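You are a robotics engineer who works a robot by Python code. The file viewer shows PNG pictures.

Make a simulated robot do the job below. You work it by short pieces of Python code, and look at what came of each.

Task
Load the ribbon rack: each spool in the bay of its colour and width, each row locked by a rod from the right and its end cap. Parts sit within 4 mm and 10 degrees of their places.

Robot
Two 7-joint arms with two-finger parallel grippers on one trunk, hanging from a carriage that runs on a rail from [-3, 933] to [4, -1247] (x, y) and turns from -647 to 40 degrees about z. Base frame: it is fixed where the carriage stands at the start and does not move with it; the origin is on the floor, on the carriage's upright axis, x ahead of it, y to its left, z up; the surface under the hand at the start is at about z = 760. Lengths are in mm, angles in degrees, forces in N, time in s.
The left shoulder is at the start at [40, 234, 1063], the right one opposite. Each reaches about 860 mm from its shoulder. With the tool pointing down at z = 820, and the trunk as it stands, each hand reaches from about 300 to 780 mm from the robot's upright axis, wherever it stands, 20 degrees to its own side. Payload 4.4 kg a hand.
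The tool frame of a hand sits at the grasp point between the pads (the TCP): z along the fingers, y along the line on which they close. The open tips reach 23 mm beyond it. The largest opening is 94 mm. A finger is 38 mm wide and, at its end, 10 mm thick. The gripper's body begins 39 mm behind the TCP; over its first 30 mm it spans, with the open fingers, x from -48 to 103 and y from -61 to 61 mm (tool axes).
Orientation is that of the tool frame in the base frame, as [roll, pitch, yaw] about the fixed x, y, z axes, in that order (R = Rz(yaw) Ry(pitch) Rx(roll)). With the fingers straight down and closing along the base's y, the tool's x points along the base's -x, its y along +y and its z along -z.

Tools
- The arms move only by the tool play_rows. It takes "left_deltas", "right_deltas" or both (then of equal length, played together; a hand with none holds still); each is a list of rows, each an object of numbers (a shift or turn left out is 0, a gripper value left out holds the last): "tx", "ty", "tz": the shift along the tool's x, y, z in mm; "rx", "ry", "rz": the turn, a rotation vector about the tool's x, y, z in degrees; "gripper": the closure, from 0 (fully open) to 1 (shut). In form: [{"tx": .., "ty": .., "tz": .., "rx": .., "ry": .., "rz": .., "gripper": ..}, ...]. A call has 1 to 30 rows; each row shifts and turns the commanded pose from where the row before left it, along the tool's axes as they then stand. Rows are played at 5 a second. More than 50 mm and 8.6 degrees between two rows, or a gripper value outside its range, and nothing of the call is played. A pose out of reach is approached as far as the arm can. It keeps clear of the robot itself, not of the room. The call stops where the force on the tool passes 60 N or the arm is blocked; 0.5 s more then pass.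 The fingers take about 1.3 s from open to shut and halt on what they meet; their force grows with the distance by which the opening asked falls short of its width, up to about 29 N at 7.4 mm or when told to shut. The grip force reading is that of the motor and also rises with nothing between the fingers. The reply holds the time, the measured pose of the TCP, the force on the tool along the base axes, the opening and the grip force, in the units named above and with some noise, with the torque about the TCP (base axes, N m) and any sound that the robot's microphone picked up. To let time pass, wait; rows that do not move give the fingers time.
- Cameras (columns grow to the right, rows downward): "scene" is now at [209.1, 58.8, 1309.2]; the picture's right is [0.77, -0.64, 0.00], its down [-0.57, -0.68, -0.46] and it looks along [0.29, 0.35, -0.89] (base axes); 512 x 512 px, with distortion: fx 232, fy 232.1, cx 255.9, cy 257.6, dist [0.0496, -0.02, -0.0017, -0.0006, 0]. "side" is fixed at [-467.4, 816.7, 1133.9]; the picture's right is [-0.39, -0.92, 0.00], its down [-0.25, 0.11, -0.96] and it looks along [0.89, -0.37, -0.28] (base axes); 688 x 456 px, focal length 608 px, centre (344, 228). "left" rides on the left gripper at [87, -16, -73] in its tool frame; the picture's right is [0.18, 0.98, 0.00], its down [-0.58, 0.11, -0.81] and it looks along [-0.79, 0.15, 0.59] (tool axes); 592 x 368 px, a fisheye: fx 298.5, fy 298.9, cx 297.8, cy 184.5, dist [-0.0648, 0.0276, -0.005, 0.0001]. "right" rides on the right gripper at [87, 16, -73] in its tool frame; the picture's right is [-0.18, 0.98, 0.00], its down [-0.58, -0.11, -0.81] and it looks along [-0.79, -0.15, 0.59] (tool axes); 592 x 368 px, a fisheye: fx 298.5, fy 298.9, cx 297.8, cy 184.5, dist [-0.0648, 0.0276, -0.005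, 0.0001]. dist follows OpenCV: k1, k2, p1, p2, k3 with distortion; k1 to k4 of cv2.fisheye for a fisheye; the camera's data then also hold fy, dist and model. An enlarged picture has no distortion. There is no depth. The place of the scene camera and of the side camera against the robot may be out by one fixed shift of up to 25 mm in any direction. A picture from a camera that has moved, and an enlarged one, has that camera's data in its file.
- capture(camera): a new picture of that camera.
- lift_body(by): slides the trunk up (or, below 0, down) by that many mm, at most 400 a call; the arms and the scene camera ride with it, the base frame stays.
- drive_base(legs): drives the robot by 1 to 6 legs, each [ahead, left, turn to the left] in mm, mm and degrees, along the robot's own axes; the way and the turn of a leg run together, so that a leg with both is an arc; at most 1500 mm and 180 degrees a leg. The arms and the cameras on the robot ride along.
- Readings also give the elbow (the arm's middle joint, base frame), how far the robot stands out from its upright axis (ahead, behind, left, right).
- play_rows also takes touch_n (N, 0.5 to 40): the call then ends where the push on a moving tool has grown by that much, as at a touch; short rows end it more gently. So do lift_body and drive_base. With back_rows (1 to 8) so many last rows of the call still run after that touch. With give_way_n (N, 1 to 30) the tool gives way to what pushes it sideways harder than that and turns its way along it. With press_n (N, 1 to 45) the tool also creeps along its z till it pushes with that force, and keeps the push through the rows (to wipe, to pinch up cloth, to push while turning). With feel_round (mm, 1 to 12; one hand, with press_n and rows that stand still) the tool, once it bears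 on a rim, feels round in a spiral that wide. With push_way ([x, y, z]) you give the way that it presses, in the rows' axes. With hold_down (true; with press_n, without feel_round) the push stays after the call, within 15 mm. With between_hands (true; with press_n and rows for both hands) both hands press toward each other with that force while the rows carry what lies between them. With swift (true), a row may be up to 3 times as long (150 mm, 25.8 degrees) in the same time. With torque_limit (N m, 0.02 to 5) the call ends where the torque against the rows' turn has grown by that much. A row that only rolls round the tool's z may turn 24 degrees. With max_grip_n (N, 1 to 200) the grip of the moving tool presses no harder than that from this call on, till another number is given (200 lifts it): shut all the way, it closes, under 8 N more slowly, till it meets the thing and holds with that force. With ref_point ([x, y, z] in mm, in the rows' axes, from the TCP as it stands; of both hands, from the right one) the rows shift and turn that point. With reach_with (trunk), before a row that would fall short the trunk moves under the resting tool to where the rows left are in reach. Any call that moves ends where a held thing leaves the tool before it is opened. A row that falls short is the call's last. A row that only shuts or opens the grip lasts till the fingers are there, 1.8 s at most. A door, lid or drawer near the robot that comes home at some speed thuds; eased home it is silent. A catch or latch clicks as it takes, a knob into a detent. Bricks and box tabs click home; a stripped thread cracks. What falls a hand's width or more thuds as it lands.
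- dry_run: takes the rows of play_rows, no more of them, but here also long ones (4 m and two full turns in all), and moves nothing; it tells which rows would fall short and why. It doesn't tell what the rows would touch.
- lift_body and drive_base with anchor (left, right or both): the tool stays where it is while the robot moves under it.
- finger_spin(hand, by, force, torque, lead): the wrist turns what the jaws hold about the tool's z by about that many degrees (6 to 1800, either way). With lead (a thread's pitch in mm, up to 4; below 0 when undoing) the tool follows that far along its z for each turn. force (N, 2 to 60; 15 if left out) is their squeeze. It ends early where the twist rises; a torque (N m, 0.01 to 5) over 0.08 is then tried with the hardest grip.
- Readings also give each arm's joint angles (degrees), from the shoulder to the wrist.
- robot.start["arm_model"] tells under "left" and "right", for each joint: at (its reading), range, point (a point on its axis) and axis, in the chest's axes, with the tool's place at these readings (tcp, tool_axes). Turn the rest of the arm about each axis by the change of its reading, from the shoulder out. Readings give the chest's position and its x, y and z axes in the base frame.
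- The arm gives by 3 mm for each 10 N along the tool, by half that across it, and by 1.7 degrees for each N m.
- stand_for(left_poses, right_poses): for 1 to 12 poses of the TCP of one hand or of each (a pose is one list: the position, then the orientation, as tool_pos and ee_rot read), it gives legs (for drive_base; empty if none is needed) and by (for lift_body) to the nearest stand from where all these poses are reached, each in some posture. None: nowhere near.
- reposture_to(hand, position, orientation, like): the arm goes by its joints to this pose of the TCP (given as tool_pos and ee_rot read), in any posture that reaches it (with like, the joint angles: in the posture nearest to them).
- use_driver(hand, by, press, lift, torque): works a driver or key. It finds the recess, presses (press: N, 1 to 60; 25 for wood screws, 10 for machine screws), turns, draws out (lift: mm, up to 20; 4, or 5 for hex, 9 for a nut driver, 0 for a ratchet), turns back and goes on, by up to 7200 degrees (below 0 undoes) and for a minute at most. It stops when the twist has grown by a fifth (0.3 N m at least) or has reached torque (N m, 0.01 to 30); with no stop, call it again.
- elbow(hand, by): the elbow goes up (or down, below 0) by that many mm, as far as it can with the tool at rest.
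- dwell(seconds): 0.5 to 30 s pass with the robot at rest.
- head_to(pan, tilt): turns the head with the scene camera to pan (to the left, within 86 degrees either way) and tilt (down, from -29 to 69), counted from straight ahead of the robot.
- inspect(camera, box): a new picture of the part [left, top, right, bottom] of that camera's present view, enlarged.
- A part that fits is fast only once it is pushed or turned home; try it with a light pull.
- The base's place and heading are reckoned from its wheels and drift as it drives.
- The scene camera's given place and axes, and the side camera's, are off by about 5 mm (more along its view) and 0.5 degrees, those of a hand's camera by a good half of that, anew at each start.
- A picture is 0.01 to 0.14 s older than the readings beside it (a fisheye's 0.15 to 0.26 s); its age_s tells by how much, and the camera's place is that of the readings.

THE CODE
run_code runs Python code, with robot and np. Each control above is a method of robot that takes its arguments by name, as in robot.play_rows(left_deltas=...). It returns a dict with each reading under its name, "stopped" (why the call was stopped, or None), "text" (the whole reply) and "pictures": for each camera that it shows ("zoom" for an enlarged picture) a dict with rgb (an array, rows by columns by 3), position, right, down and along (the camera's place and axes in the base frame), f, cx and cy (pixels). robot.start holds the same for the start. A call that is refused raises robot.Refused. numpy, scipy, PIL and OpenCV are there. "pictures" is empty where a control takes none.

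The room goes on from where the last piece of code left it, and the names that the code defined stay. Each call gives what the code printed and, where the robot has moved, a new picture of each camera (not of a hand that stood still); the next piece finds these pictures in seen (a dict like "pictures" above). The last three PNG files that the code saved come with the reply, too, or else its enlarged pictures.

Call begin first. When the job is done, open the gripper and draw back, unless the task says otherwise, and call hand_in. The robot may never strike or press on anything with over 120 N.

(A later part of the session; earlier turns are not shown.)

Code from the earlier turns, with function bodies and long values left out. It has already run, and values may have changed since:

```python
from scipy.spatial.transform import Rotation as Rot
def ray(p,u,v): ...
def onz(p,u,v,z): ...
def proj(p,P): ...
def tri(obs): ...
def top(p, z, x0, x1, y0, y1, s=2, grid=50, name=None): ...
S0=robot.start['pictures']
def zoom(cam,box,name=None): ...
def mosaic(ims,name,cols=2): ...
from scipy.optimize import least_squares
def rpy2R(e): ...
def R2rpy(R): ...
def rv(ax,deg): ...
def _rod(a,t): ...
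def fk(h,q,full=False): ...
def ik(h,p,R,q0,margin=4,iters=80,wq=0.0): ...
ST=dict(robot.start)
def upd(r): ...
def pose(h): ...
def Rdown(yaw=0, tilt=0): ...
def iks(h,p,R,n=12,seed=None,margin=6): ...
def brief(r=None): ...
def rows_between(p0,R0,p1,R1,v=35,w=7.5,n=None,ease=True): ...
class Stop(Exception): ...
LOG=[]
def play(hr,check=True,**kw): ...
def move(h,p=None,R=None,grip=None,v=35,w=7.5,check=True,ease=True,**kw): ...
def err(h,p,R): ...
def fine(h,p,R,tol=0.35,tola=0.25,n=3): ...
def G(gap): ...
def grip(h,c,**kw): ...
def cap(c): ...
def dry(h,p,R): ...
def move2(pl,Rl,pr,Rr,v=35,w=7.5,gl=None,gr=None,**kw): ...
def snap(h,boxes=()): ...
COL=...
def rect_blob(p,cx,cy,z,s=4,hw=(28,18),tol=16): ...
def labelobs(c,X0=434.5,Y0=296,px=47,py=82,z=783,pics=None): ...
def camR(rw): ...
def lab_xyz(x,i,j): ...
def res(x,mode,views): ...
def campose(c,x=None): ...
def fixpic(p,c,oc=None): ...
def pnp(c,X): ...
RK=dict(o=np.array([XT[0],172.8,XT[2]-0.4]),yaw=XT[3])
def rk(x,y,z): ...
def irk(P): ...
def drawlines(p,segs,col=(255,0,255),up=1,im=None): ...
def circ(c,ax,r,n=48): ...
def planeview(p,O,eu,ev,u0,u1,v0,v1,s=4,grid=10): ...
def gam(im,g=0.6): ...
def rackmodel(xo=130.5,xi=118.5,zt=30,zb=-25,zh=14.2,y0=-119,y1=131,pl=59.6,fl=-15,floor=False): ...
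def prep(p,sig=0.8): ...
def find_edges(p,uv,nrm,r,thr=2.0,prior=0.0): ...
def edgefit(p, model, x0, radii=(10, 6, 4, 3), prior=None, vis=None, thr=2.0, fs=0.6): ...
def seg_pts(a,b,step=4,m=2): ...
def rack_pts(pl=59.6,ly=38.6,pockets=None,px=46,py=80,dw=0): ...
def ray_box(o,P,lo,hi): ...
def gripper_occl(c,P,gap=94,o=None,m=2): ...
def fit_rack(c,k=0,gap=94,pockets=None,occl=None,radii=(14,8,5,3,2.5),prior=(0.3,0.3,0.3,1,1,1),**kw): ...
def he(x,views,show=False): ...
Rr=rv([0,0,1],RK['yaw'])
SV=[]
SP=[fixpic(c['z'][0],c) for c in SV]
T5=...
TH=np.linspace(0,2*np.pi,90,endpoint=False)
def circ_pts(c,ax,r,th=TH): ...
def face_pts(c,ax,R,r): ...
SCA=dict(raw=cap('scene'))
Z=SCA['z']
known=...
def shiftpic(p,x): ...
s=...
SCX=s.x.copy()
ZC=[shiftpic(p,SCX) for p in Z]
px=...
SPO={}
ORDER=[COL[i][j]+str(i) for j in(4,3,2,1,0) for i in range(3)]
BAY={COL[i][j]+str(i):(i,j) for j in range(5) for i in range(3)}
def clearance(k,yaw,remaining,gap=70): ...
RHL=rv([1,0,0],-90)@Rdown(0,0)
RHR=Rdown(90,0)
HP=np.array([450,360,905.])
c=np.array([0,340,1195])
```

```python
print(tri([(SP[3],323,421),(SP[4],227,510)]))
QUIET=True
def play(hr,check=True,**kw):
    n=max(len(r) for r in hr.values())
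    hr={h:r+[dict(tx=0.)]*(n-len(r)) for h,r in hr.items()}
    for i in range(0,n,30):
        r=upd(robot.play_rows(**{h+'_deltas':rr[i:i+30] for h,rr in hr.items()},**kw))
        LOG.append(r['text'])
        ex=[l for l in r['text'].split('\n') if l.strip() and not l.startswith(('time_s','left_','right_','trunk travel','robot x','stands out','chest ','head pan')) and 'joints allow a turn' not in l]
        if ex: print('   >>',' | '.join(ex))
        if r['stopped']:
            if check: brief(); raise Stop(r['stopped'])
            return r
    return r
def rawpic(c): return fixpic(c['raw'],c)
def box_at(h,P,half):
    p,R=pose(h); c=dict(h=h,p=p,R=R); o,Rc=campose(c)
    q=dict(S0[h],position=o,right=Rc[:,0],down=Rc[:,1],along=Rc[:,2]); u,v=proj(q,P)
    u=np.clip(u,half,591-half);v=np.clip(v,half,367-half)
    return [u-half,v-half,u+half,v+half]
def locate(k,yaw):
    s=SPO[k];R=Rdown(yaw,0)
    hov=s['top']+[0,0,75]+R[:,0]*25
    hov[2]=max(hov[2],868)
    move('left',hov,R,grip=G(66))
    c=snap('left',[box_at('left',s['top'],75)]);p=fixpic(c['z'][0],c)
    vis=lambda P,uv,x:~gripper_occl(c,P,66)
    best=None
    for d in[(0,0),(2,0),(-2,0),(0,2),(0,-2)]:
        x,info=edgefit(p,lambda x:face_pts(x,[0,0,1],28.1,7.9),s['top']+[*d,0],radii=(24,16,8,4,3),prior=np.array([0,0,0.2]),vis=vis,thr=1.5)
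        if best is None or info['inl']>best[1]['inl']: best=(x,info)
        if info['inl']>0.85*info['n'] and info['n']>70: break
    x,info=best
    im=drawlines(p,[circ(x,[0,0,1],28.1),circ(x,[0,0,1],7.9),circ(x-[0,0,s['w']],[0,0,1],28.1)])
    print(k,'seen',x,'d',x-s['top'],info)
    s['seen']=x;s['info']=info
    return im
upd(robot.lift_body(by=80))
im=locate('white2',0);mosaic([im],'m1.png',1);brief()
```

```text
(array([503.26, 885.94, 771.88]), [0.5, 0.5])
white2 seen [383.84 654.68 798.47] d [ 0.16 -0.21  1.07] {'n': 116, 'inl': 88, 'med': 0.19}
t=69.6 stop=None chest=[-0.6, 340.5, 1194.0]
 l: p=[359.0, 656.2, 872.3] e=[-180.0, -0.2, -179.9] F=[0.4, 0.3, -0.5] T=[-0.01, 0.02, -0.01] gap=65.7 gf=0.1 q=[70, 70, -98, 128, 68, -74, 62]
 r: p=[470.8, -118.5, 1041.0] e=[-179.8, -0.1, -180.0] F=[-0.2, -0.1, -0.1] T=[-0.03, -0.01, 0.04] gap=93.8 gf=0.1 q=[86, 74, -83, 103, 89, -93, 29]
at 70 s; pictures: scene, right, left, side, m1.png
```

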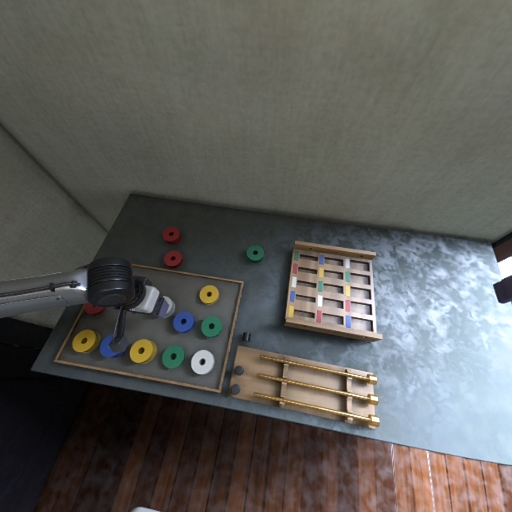

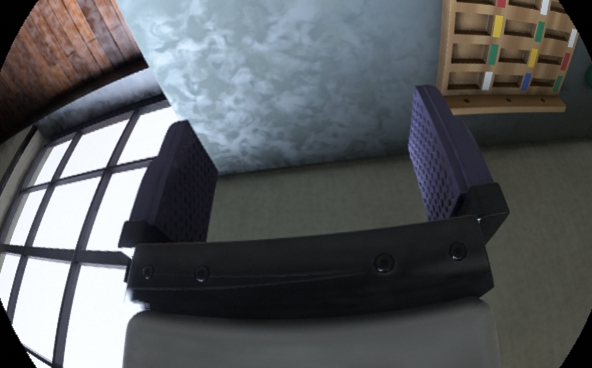

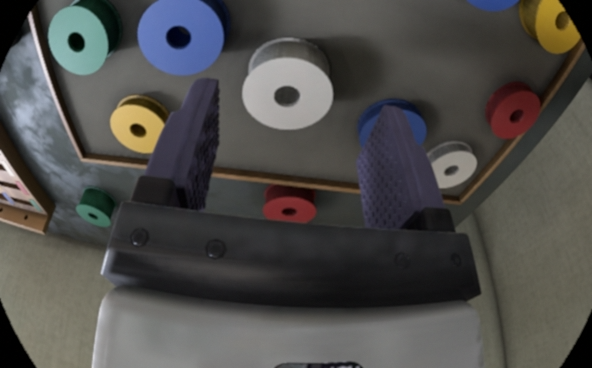

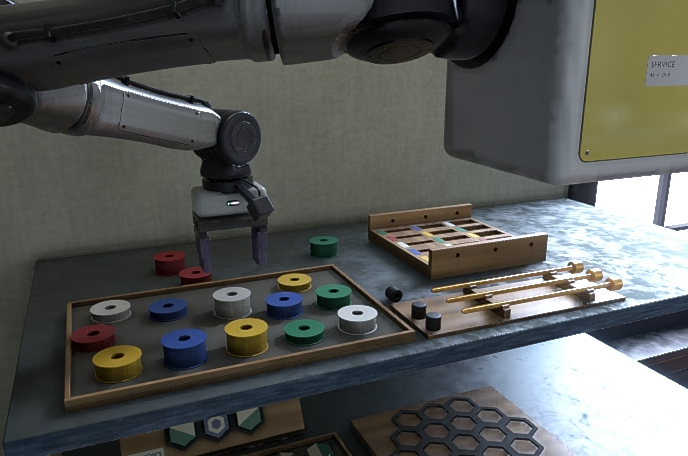

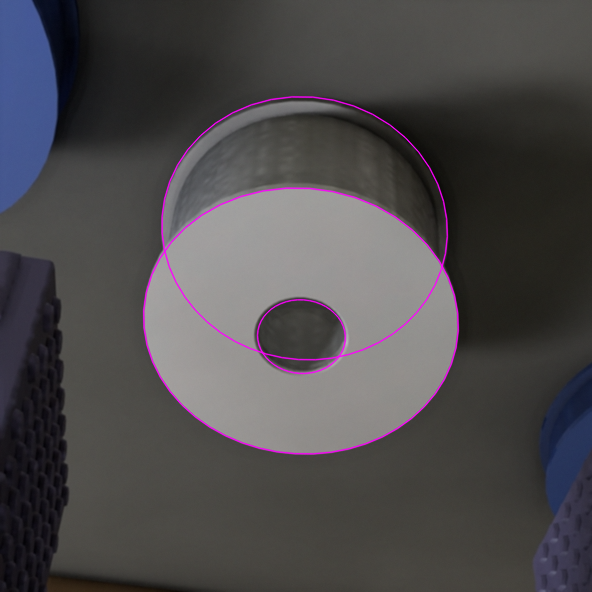

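```python
def pick(k,yaw):
    s=SPO[k];R=Rdown(yaw,0);x=s['seen']
    move('left',[x[0],x[1],s['top'][2]+23+8],R); fine('left',[x[0],x[1],s['top'][2]+23+8],R,tol=0.8,tola=0.5,n=1)
    tgt=np.array([x[0],x[1],s['base']+23+3.0])
    move('left',tgt,R,touch_n=8)
    grip('left',1.0)
    p,Rm=pose('left'); s['gp']=p; print('grasp at',p,'d',p-tgt,'gap',ST['left_finger_gap'],'F',ST['left_force'],ST['left_gripper_force'])
    if not 48<ST['left_finger_gap']<58: raise Stop('bad gap')
    move('left',[x[0],x[1],880],R)
def inhand(h,c0,ax0,gap=55,half=120,tilt=True):
    # fit the face that the camera sees; c0, ax0 in the tool frame
    p_,R_=pose(h)
    c=snap(h,[box_at(h,p_+R_@np.array(c0),half)]);p=fixpic(c['z'][0],c)
    ax0=np.array(ax0,float)
    e1=np.cross(ax0,[0,1,0.]);e2=np.array([0,1,0.])
    def model(x):
        return face_pts(c['p']+c['R']@x[:3],c['R']@(ax0+np.radians(x[3])*e1+np.radians(x[4])*e2),28.1,8.0)
    vis=lambda P,uv,x:~gripper_occl(c,P,gap+2.5,m=0.5)
    best=None
    for d in[(0,0,0),(1.5,0,0),(-1.5,0,0),(0,0,1.5),(0,0,-1.5),(3,0,0),(-3,0,0),(0,0,3),(0,0,-3)]:
        x,info=edgefit(p,model,np.r_[np.array(c0)+d,0,0],radii=(20,12,8,4,3),prior=np.array([0.1,0.1,0.1,0.5,0.5]) if tilt else np.array([0.1,0.1,0.1,50,50]),vis=vis,thr=1.2)
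        if best is None or info['inl']>best[1]['inl']: best=(x,info)
        if info['inl']>0.85*info['n'] and info['n']>60: break
    x,info=best
    a=c['R']@(ax0+np.radians(x[3])*e1+np.radians(x[4])*e2);C=c['p']+c['R']@x[:3]
    im=drawlines(p,[circ(C,a,28.1),circ(C,a,8.0)])
    return x,info,im,c
pick('white2',0)
x,info,im,c=inhand('left',[0,0,26-30],[0,0,1]);print(x,info);mosaic([im],'m1.png',1);brief()
```

```text
grasp at [383.6 654.1 794.9] d [-0.24 -0.58  1.5 ] gap 54.8 F [0.2, -0.2, 0.6] 28.9
[-1.03 -0.39 -2.79 -1.31  0.01] {'n': 78, 'inl': 61, 'med': 0.35}
t=76.0 stop=None chest=[-0.7, 338.1, 1189.9]
 l: p=[384.7, 654.8, 878.6] e=[-179.9, -0.2, -179.8] F=[-0.2, 0.7, -1.2] T=[0.01, -0.02, 0.03] gap=54.8 gf=28.6 q=[72, 68, -97, 124, 71, -75, 60]
 r: p=[470.7, -118.5, 1041.4] e=[-179.8, -0.1, -180.0] F=[0.7, 1.0, -0.9] T=[0.01, 0.0, 0.01] gap=93.8 gf=0.0 q=[86, 74, -83, 103, 90, -94, 29]
at 76 s; pictures: scene, left, side, m1.png
```

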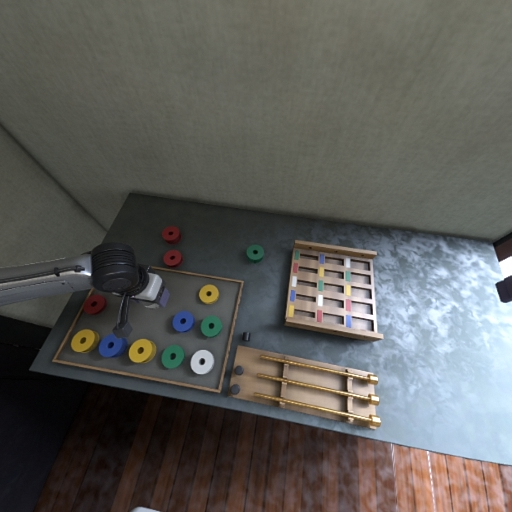

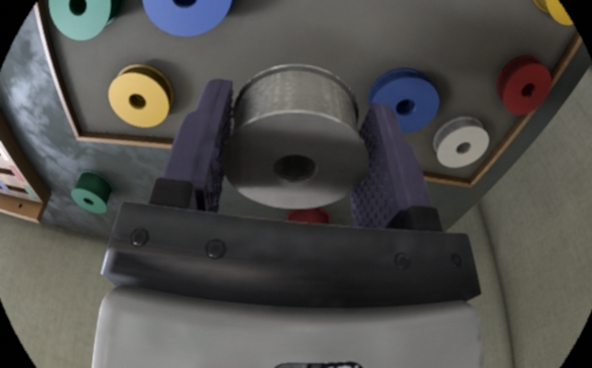

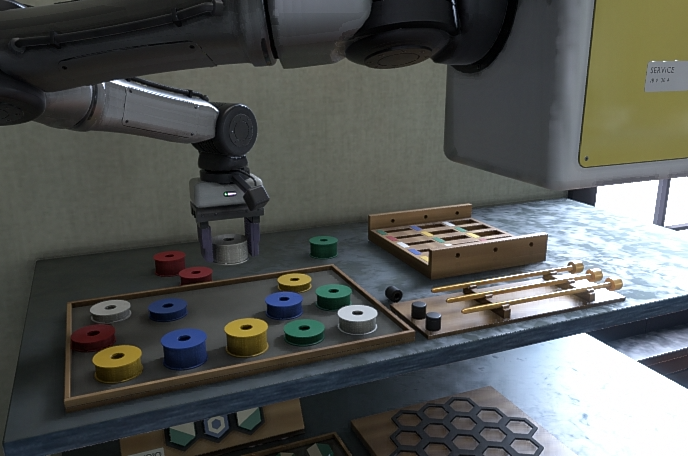

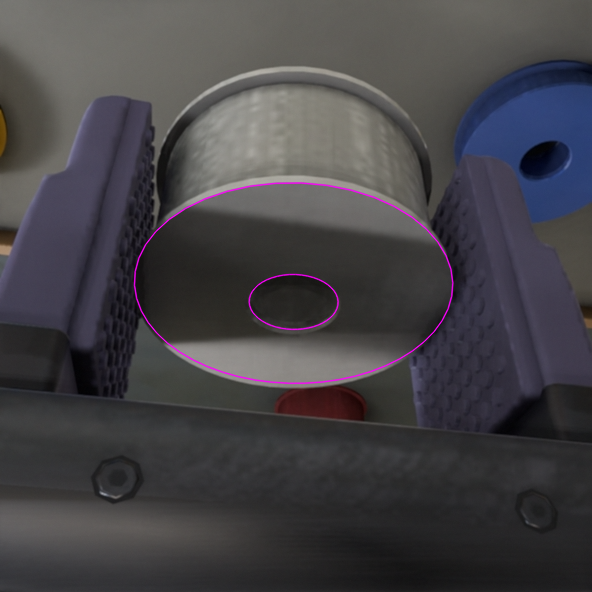

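```python
HP=np.array([450,365,915.])
zc=SPO['white2']['gp'][2]-SPO['white2']['base']-15
pl=HP-RHL[:,2]*zc
print(dry('left',pl,RHL)['text']); print(dry('right',HP+[0,-90,70],RHR)['text'])
move('left',[420,520,915],Rdown(0,0))
move('left',pl,RHL); print(fine('left',pl,RHL)); brief(); print(ST['left_elbow'])
move('right',HP+[0,-120,90],RHR,grip=G(74)); brief()
```

```text
every row is in reach
every row is in reach
(array([ 0.4, -0.7, -1.7]), array([-0.1, -0.3,  0. ]))
t=82.7 stop=None chest=[-1.3, 338.5, 1193.5]
 l: p=[449.6, 378.2, 916.7] e=[-90.1, -0.3, -180.0] F=[0.3, -0.1, 0.7] T=[0.03, 0.0, -0.02] gap=54.8 gf=28.7 q=[32, 36, -55, 101, 135, -40, 2]
 r: p=[470.8, -118.5, 1041.4] e=[-179.9, -0.1, -180.0] F=[-0.7, 0.6, -0.5] T=[-0.02, 0.01, 0.03] gap=93.8 gf=0.0 q=[86, 74, -83, 103, 89, -93, 29]
[222.6, 772.5, 934.1]
t=86.0 stop=None chest=[-2.1, 340.0, 1189.9]
 l: p=[449.7, 378.3, 917.0] e=[-90.0, -0.3, -180.0] F=[0.1, 0.6, -0.5] T=[-0.01, 0.02, 0.0] gap=54.8 gf=28.8 q=[32, 36, -55, 101, 135, -40, 2]
 r: p=[447.7, 245.4, 1003.6] e=[-179.9, -0.3, -90.1] F=[-0.1, 0.3, -0.5] T=[0.0, 0.01, 0.01] gap=73.9 gf=0.0 q=[85, 32, -88, 114, 86, -92, -8]
at 86 s; pictures: scene, right, left, side
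```

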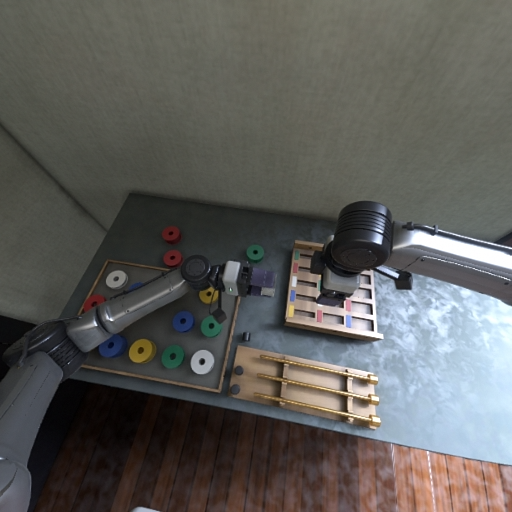

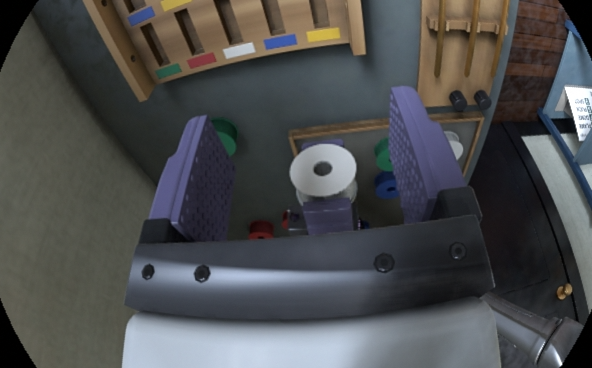

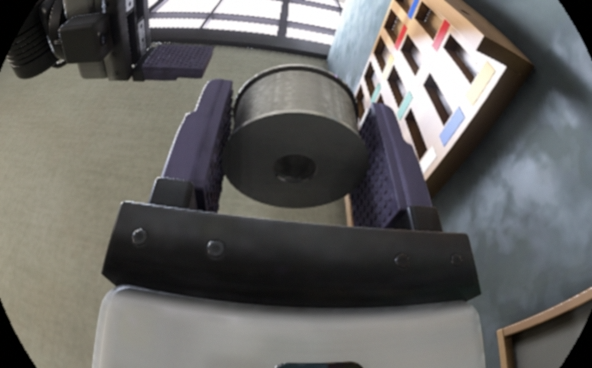

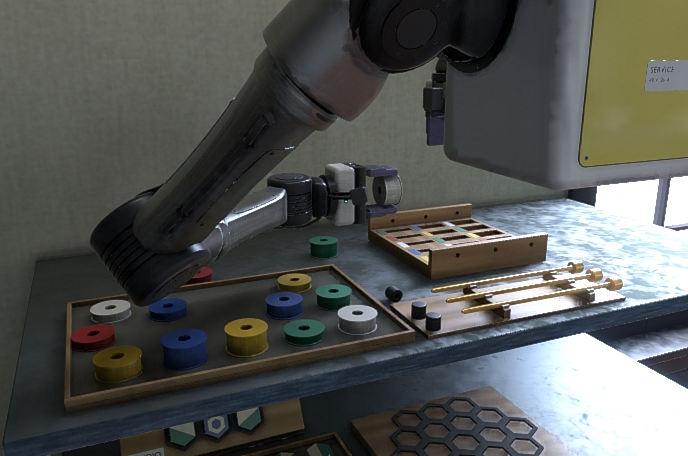

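```python
ZG=15.0
def left_spool(k):
    s=SPO[k];p,R=pose('left');zc=s['gp'][2]-s['base']-s['w']/2
    return p+R[:,2]*zc,R[:,2]
C,a=left_spool('white2')
move('right',C+[0,-45,ZG],RHR); brief()
p_,R_=pose('right')
c0=R_.T@(C+a*15-p_);print(c0)
x,info,im,c=inhand('right',c0,[1,0,0],gap=72,half=100);print(x,x[:3]-c0,info);mosaic([im],'m1.png',1)
```

```text
t=87.5 stop=None chest=[-2.1, 339.9, 1189.9]
 l: p=[449.8, 378.1, 917.0] e=[-90.0, -0.3, -180.0] F=[-0.4, 0.1, -0.5] T=[-0.03, 0.0, 0.0] gap=54.8 gf=28.3 q=[32, 36, -55, 101, 135, -40, 2]
 r: p=[450.6, 319.7, 932.1] e=[179.8, 0.2, -89.7] F=[0.2, 0.5, -0.1] T=[0.02, 0.0, 0.01] gap=73.9 gf=0.0 q=[78, 21, -92, 106, 78, -87, -6]
[-31.05   0.68  15.21]
[-29.44  -0.68  14.28  -0.97   0.61] [ 1.61 -1.37 -0.93] {'n': 84, 'inl': 83, 'med': 0.2}
at 88 s; pictures: scene, right, side, m1.png
```

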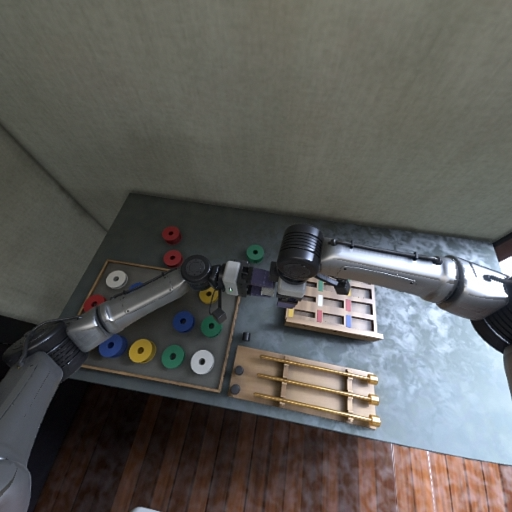

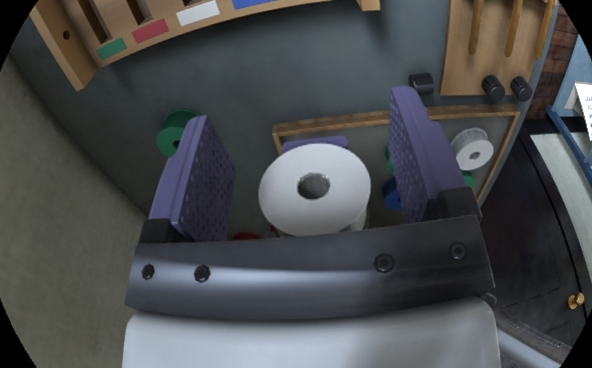

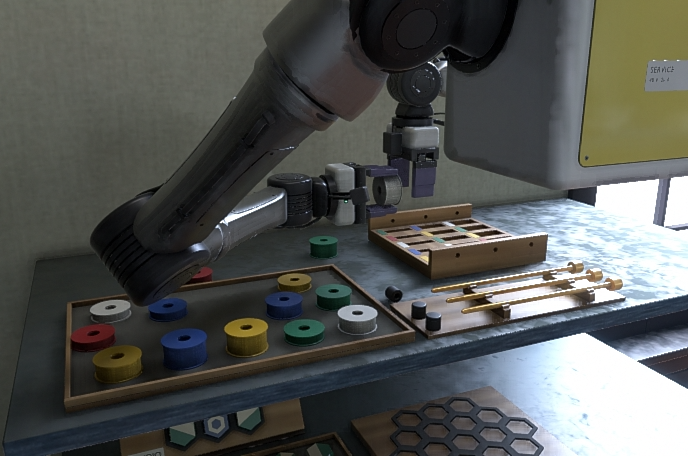

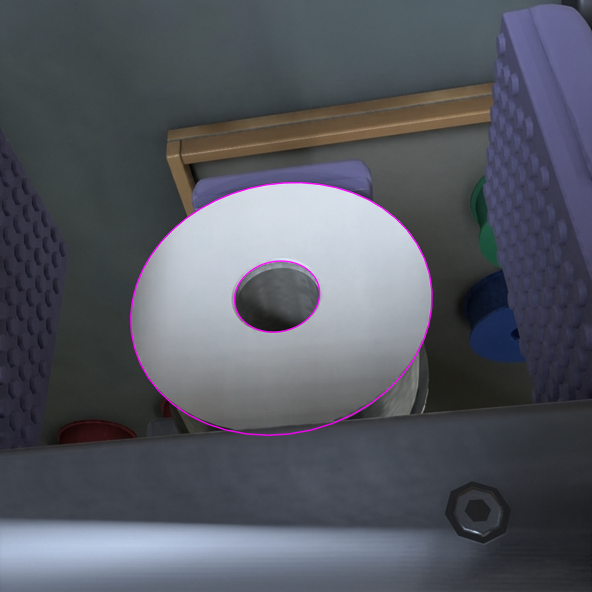

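```python
def step(h,t=(0,0,0),r=(0,0,0),n=1,grip=None,**kw):
    rows=[dict(tx=t[0]/n,ty=t[1]/n,tz=t[2]/n,rx=r[0]/n,ry=r[1]/n,rz=r[2]/n) for _ in range(n)]
    rows=[{a:float(b) for a,b in r_.items()} for r_ in rows]
    if grip is not None: rows[0]['gripper']=float(grip)
    return play({h:rows},**kw)
step('right',(x[0]-15,x[1],x[2]-ZG),n=3,touch_n=8); brief()
sc1=zoom('side',[310,100,450,230])
grip('right',1.0); brief()
if 48<ST['right_finger_gap']<58:
    grip('left',G(63)); step('left',(0,0,-55),n=3); brief()
    x,info,im,c=inhand('right',[15,0,ZG],[1,0,0],half=130);print(x,info);mosaic([im,sc1],'m1.png',2)
```

```text
t=90.1 stop=None chest=[-1.6, 339.0, 1192.0]
 l: p=[449.8, 378.5, 917.0] e=[-90.1, -0.3, -180.0] F=[0.2, -0.3, -0.3] T=[-0.01, -0.01, -0.02] gap=54.8 gf=28.9 q=[32, 36, -55, 101, 135, -40, 2]
 r: p=[450.7, 365.7, 933.2] e=[179.9, 0.2, -89.7] F=[0.6, 1.1, 0.2] T=[0.0, -0.03, 0.0] gap=73.9 gf=0.1 q=[78, 14, -92, 100, 78, -87, -4]
t=91.6 stop=None chest=[-1.6, 338.9, 1192.0]
 l: p=[449.8, 378.4, 917.0] e=[-90.0, -0.3, -180.0] F=[-0.1, -0.5, 0.1] T=[0.03, -0.02, 0.0] gap=54.8 gf=28.8 q=[32, 36, -55, 101, 135, -40, 2]
 r: p=[450.5, 365.6, 933.1] e=[179.9, 0.2, -89.7] F=[-0.2, 0.6, 0.3] T=[-0.03, -0.03, -0.02] gap=54.7 gf=29.1 q=[78, 14, -92, 100, 78, -87, -4]
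t=93.5 stop=None chest=[-1.7, 339.1, 1192.0]
 l: p=[448.4, 433.2, 917.5] e=[-90.1, -0.3, -180.0] F=[-0.1, 0.6, 0.9] T=[0.04, 0.01, 0.03] gap=62.7 gf=0.1 q=[28, 42, -50, 101, 138, -46, -1]
 r: p=[450.3, 365.9, 932.9] e=[179.8, 0.2, -89.7] F=[-0.3, 0.4, -0.5] T=[-0.01, -0.02, 0.01] gap=54.7 gf=29.4 q=[78, 14, -92, 100, 78, -87, -4]
[16.58 -0.12 15.53 -0.27  0.49] {'n': 119, 'inl': 92, 'med': 0.17}
at 94 s; pictures: scene, right, left, side, m1.png
```

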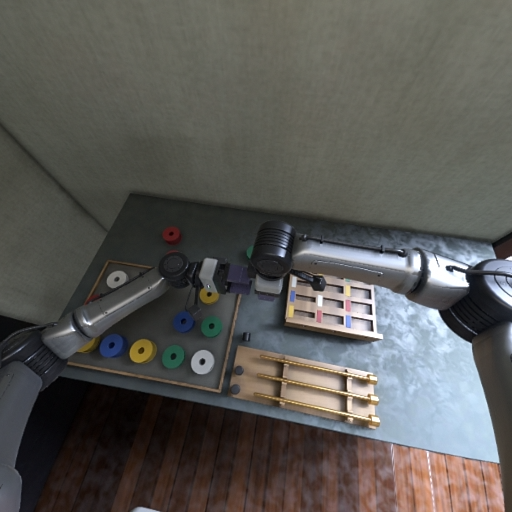

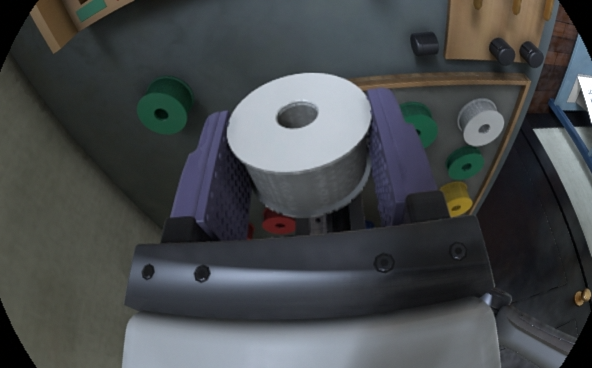

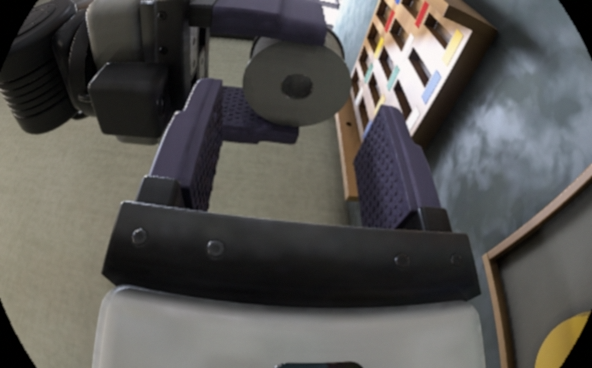

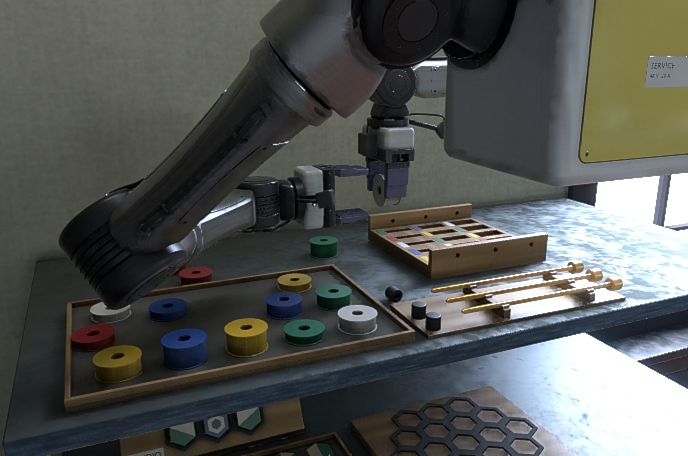

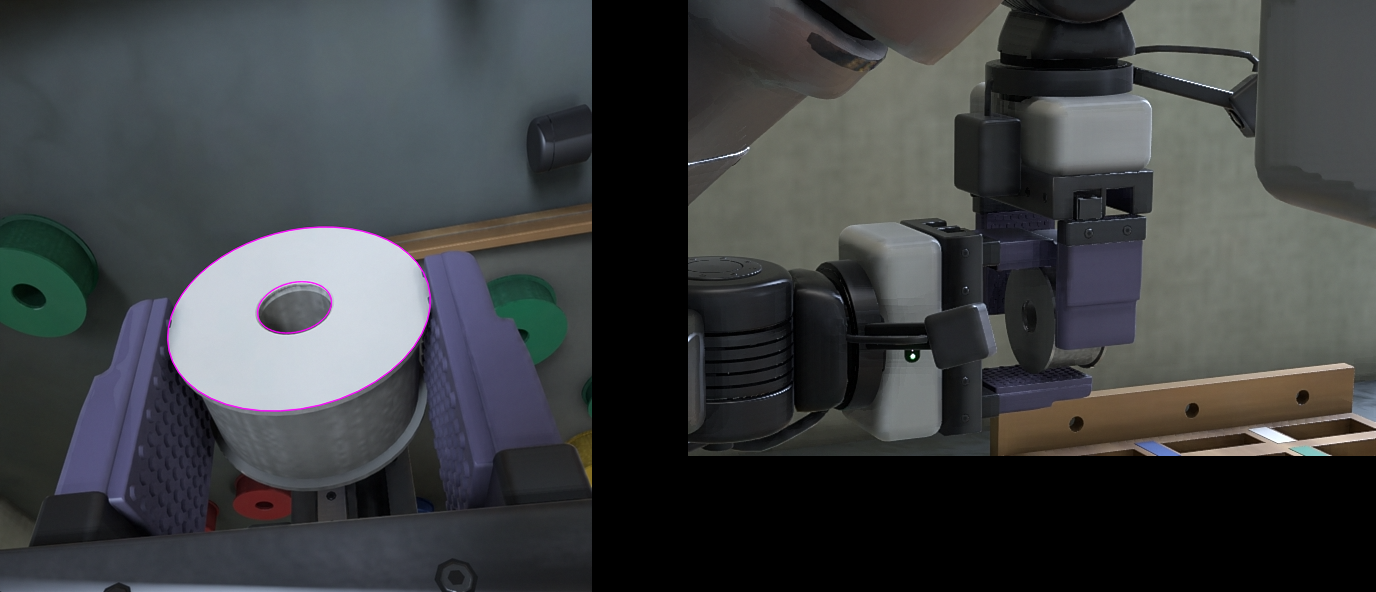

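```python
RP=Rdown(RK['yaw'],0)
def bay_c(k,dz=13.0):
    i,j=BAY[k];return rk(46*(j-2),80*(1-i),dz)
PLACED=[]
def occl_fn(c,sc,w):
    def f(P,p):
        o=p['position'];occ=np.zeros(len(P),bool)
        ot=c['R'].T@(o-c['p']);Q=(P-c['p'])@c['R']
        occ|=cyl_hit(ot,Q,np.array(sc),w/2+1,30)
        for k in PLACED:
            occ|=cyl_hit(irk(o),(P-RK['o'])@Rr,irk(bay_c(k)),SPO[k]['w']/2+2,31)
        return occ
    return f
def cyl_hit(o,P,c,hw,r):
    t=np.linspace(0.2,1,120)[None,:,None];X=o+(P-o)[:,None,:]*t-c
    return ((np.abs(X[...,0])<hw)&(X[...,1]**2+X[...,2]**2<r*r)).any(1)
def look_rack(k,sc,show=True,prior=(0.3,0.3,0.3,4,4,4)):
    c=snap('right',[[150,0,450,240]])
    x,info=fit_rack(c,gap=57,occl=occl_fn(c,sc,SPO[k]['w']),radii=(8,5,3,2.5),prior=prior,pockets=[b for kk,b in BAY.items() if kk not in PLACED])
    o0,R0=campose(c);o1,R1=c['oc'];D=R1@R0.T
    pt=o1+D@(c['p']-o0);Rt=D@c['R']
    Cs=pt+Rt@np.array(sc)
    im=None
    if show:
        p=fixpic(c['z'][0],c,c['oc']);w=SPO[k]['w']
        im=drawlines(p,rackmodel(xo=130.5,xi=118.5)+[circ(Cs+Rt[:,0]*w/2,Rt[:,0],28),circ(Cs-Rt[:,0]*w/2,Rt[:,0],28)])
    return dict(c=c,pt=pt,Rt=Rt,Cs=Cs,info=info,im=im,dp=pt-c['p'],dr=np.degrees(Rot.from_matrix(D).as_rotvec()))
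k='white2';sc=np.array([x[0]-15+0.2,x[1],x[2]-0.3])
tg=bay_c(k,85)-RP@sc
move('right',tg,RP);brief()
L=look_rack(k,sc);print(L['dp'],L['dr'],L['info'],L['Cs']-bay_c(k));ims=[L['im']]
move('right',pose('right')[0]+bay_c(k,33)-L['Cs'],RP)
L=look_rack(k,sc);print(L['dp'],L['dr'],L['info'],L['Cs']-bay_c(k));ims.append(L['im'])
mosaic(ims,'m1.png',2);brief()
```

```text
t=97.5 stop=None chest=[-1.3, 338.8, 1192.3]
 l: p=[448.6, 431.2, 917.1] e=[-90.1, -0.3, -180.0] F=[-0.2, 0.6, 0.4] T=[-0.02, 0.03, -0.01] gap=62.7 gf=0.1 q=[29, 42, -50, 102, 138, -46, 0]
 r: p=[618.3, 92.4, 887.6] e=[-179.9, -0.2, 179.9] F=[0.2, -0.6, 0.4] T=[-0.01, 0.01, -0.02] gap=54.7 gf=28.9 q=[73, 35, -84, 74, 78, -82, 39]
[-0.05 -0.62  0.25] [ 0.2  -0.14  0.02] {'n': 169, 'inl': 165, 'med': 0.1} [-0.72  0.2  72.95]
[-0.47  0.09  0.78] [ 0.2  -0.05 -0.08] {'n': 124, 'inl': 122, 'med': 0.22} [ 0.87  0.15 18.87]
t=99.7 stop=None chest=[-1.3, 338.8, 1192.5]
 l: p=[448.6, 431.1, 917.1] e=[-90.0, -0.3, -180.0] F=[-0.3, -1.2, 0.1] T=[-0.02, -0.02, 0.01] gap=62.7 gf=0.1 q=[29, 42, -50, 101, 138, -46, 0]
 r: p=[619.6, 92.6, 833.3] e=[179.9, 0.3, -179.9] F=[0.7, -0.9, -0.8] T=[0.0, 0.03, -0.01] gap=54.7 gf=28.6 q=[70, 33, -86, 69, 76, -77, 37]
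at 100 s; pictures: scene, right, side, m1.png
```

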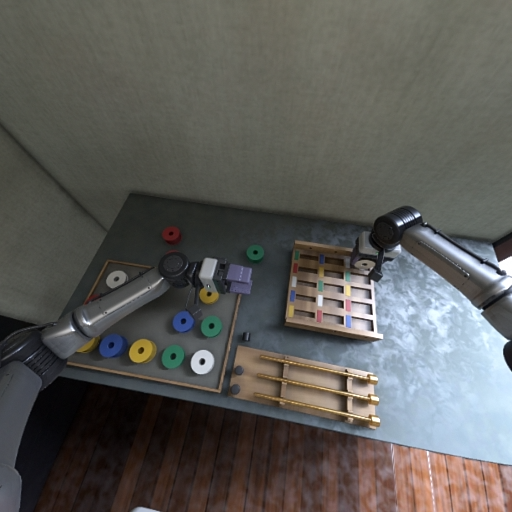

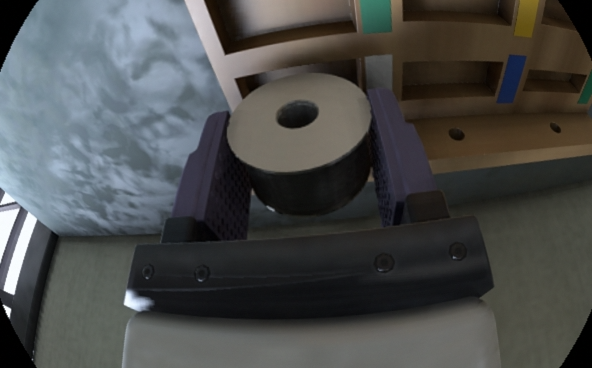

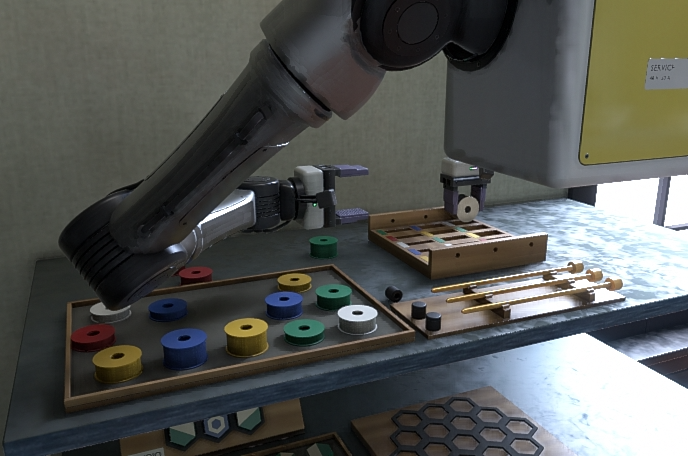

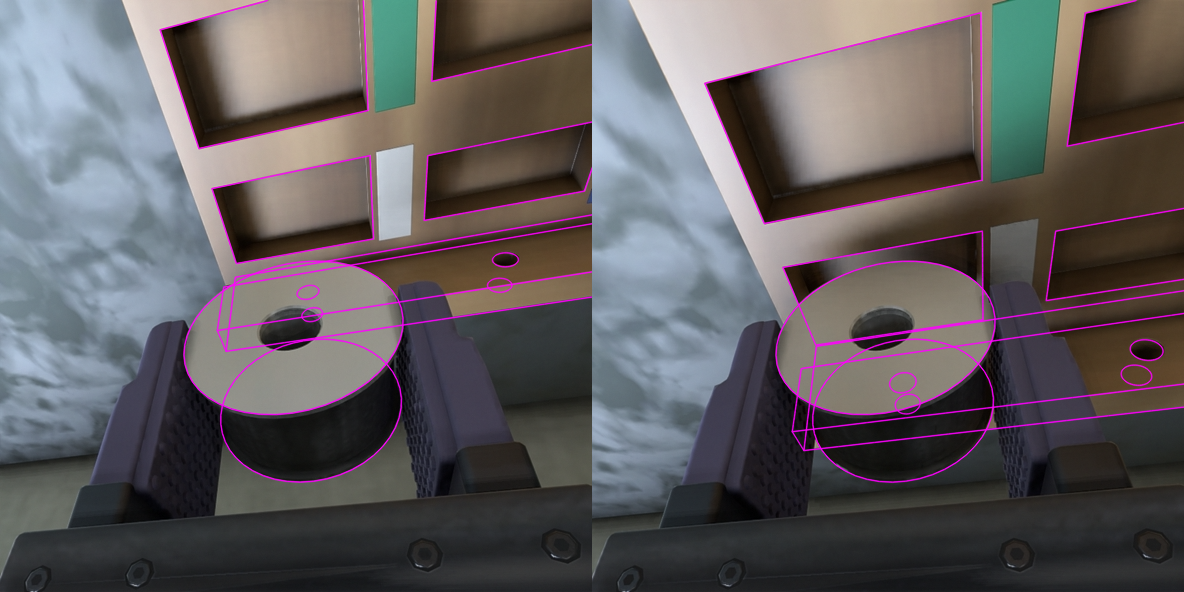

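```python
for t in [(0.9,0,0),(0,0,0),(0,0,-3),(0,0,3),(1,0,0),(-1,0,0)]:
    step('right',t); L=look_rack(k,sc,show=False)
    print(t,'rep',L['c']['p'],R2rpy(L['c']['R']),'cam',L['Cs']-bay_c(k),R2rpy(L['Rt']),'campos',L['c']['raw']['position'])
```

```text
(0.9, 0, 0) rep [618.   93.8 835.3] [ 179.9    0.3 -179.9] cam [ 0.29  0.04 19.31] [179.74   0.33 180.  ] campos [532.  108.  907.4]
(0, 0, 0) rep [618.   93.8 835.3] [ 179.9    0.3 -179.9] cam [ 0.28  0.13 19.3 ] [ 179.74    0.33 -180.  ] campos [532.  108.1 907.4]
(0, 0, -3) rep [618.7  92.7 838.6] [ 179.9    0.3 -179.9] cam [ 0.09  0.19 23.07] [179.74   0.33 179.99] campos [530.5 108.2 911.2]
(0, 0, 3) rep [617.7  93.3 835.1] [ 179.9    0.3 -179.9] cam [ 0.04  0.32 19.78] [ 179.73    0.34 -179.98] campos [531.3 110.4 908.1]
(1, 0, 0) rep [616.5  91.7 835.4] [ 179.9    0.3 -179.9] cam [-1.43  0.14 19.83] [179.78   0.32 179.97] campos [528.8 108.1 906.7]
(-1, 0, 0) rep [617.7  94.  835.5] [ 179.9    0.3 -179.9] cam [-0.36  1.28 19.63] [179.79   0.5  179.98] campos [530.3 107.5 908.8]
at 106 s; pictures: scene, side, 195_zoom.png, 199_zoom.png, 203_zoom.png
```

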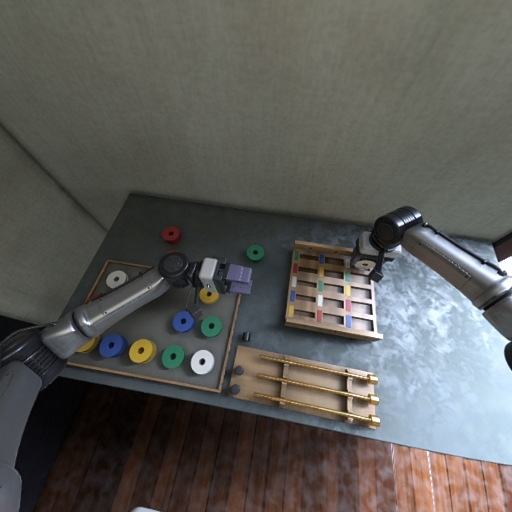

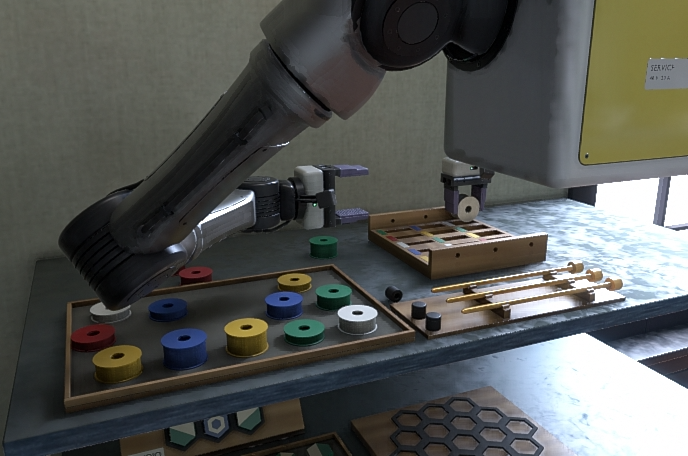

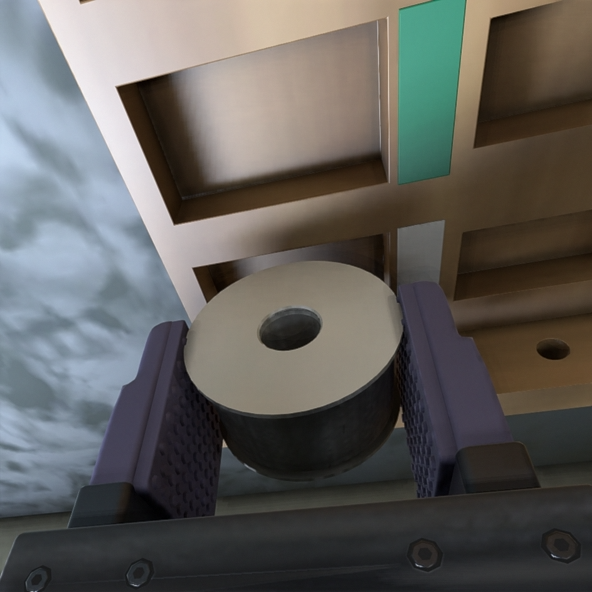

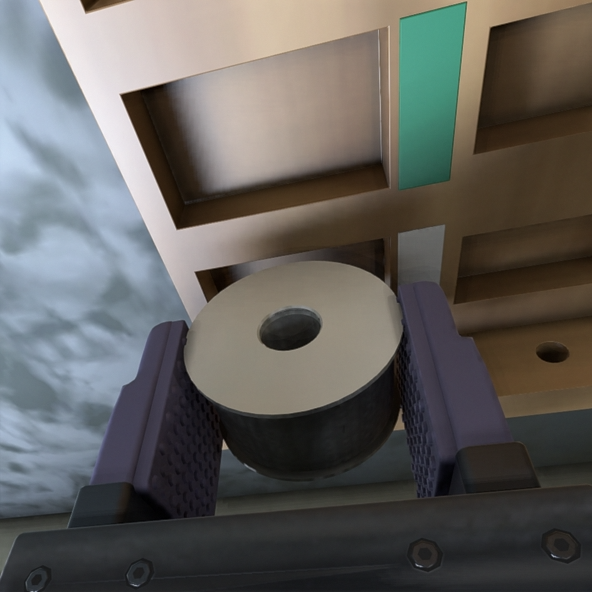

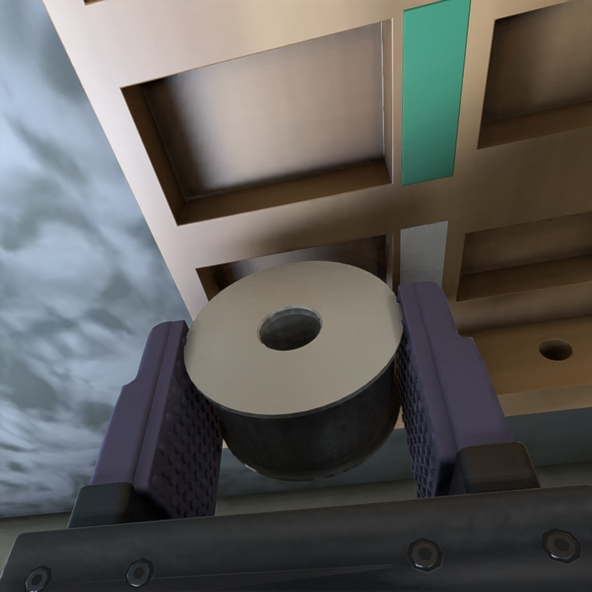

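```python
def wstep(h,d,rot=None,n=1,**kw):
    R=pose(h)[1]; return step(h,R.T@np.array(d,float),(0,0,0) if rot is None else R.T@np.array(rot,float),n=n,**kw)
L=look_rack(k,sc,show=False);e=L['Cs']-bay_c(k);print(e,L['info'])
r=wstep('right',[-e[0],-e[1]*0.5,0]); 
r=wstep('right',[0,0,-e[2]-3],n=5,touch_n=4,check=False); brief()
L=look_rack(k,sc);print(L['Cs']-bay_c(k),L['info']);mosaic([L['im']],'m1.png',1)
```

```text
[-0.37  1.3  19.57] {'n': 95, 'inl': 91, 'med': 0.28}
   >> stopped in row 5 (right hand): the force on the tool changed by as much as was asked; the commanded pose now lies on the row's line, as far along as the tool got
t=108.4 stop=stopped in row 5 (right hand): the force on the tool changed by as much as was asked; the commanded pose now lies on the row's line, as far along as the tool got chest=[-1.3, 338.8, 1192.5]
 l: p=[448.6, 431.1, 917.1] e=[-90.0, -0.3, -180.0] F=[0.1, -0.3, -0.1] T=[-0.02, -0.02, -0.03] gap=62.7 gf=0.0 q=[29, 42, -50, 101, 138, -46, 0]
 r: p=[617.5, 92.7, 816.4] e=[179.9, 0.3, -179.9] F=[-0.7, 0.6, 0.7] T=[-0.02, -0.01, 0.0] gap=54.7 gf=29.3 q=[68, 32, -86, 68, 76, -75, 36]
[-0.2  -0.91  0.73] {'n': 101, 'inl': 94, 'med': 0.29}
at 109 s; pictures: scene, right, side, m1.png
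```

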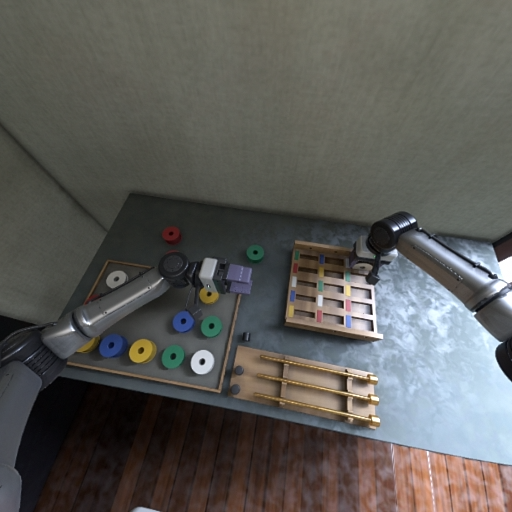

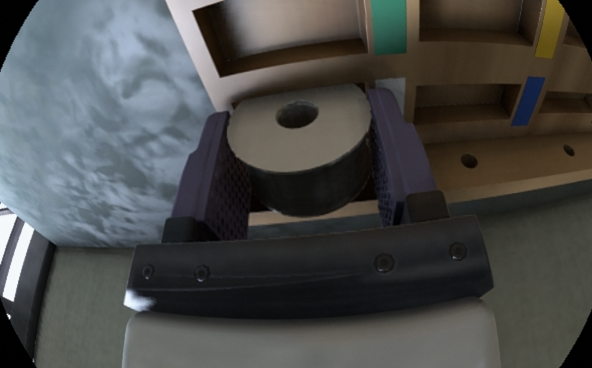

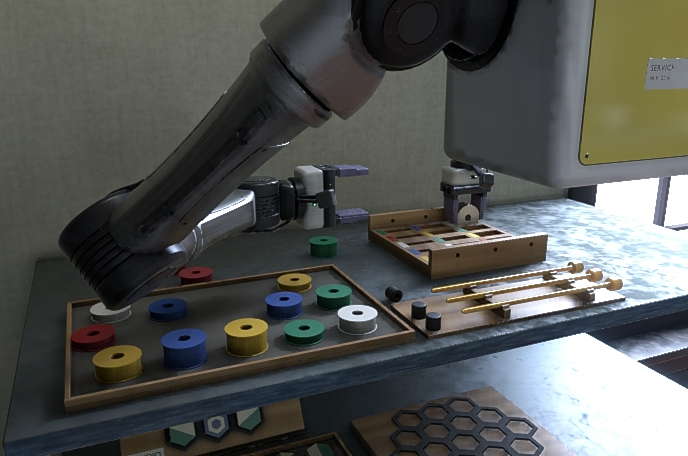

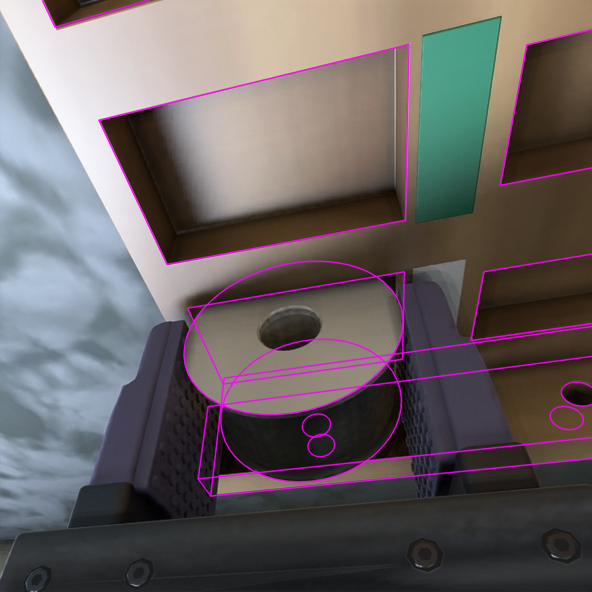

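```python
grip('right',G(63)); step('right',(0,0,-60),n=3); PLACED.append(k)
def check_spool(k,c=None):
    c=snap('right',[[150,0,450,240]]) if c is None else c
    x,info=fit_rack(c,gap=63,occl=occl_fn(c,[0,0,-500],1),radii=(8,5,3,2.5),prior=(0.3,0.3,0.3,4,4,4),pockets=[b for kk,b in BAY.items() if kk not in PLACED])
    p=fixpic(c['z'][0],c,c['oc']);w=SPO[k]['w'];f0=bay_c(k,13.7)-Rr[:,0]*w/2
    vis=lambda P,uv,x:(~gripper_occl(c,P,63))&(P[:,2]>RK['o'][2]+2)
    y,inf2=edgefit(p,lambda y:face_pts(f0+y,Rr[:,0],28.0,8.0),np.zeros(3),radii=(12,8,4,3),prior=np.array([0.3,0.1,3]),vis=vis,thr=1.2)
    im=drawlines(p,[circ(f0+y,Rr[:,0],28),circ(f0+y,Rr[:,0],8)])
    print(k,'in bay: offset',y,inf2,'rack',x[:3],info)
    return im
im=check_spool(k);mosaic([im],'m1.png',1)
```

```text
white2 in bay: offset [ 0.27 -0.74 -1.08] {'n': 82, 'inl': 62, 'med': 0.33} rack [-0.49  0.57  0.03] {'n': 119, 'inl': 116, 'med': 0.1}
at 111 s; pictures: scene, right, side, m1.png
```

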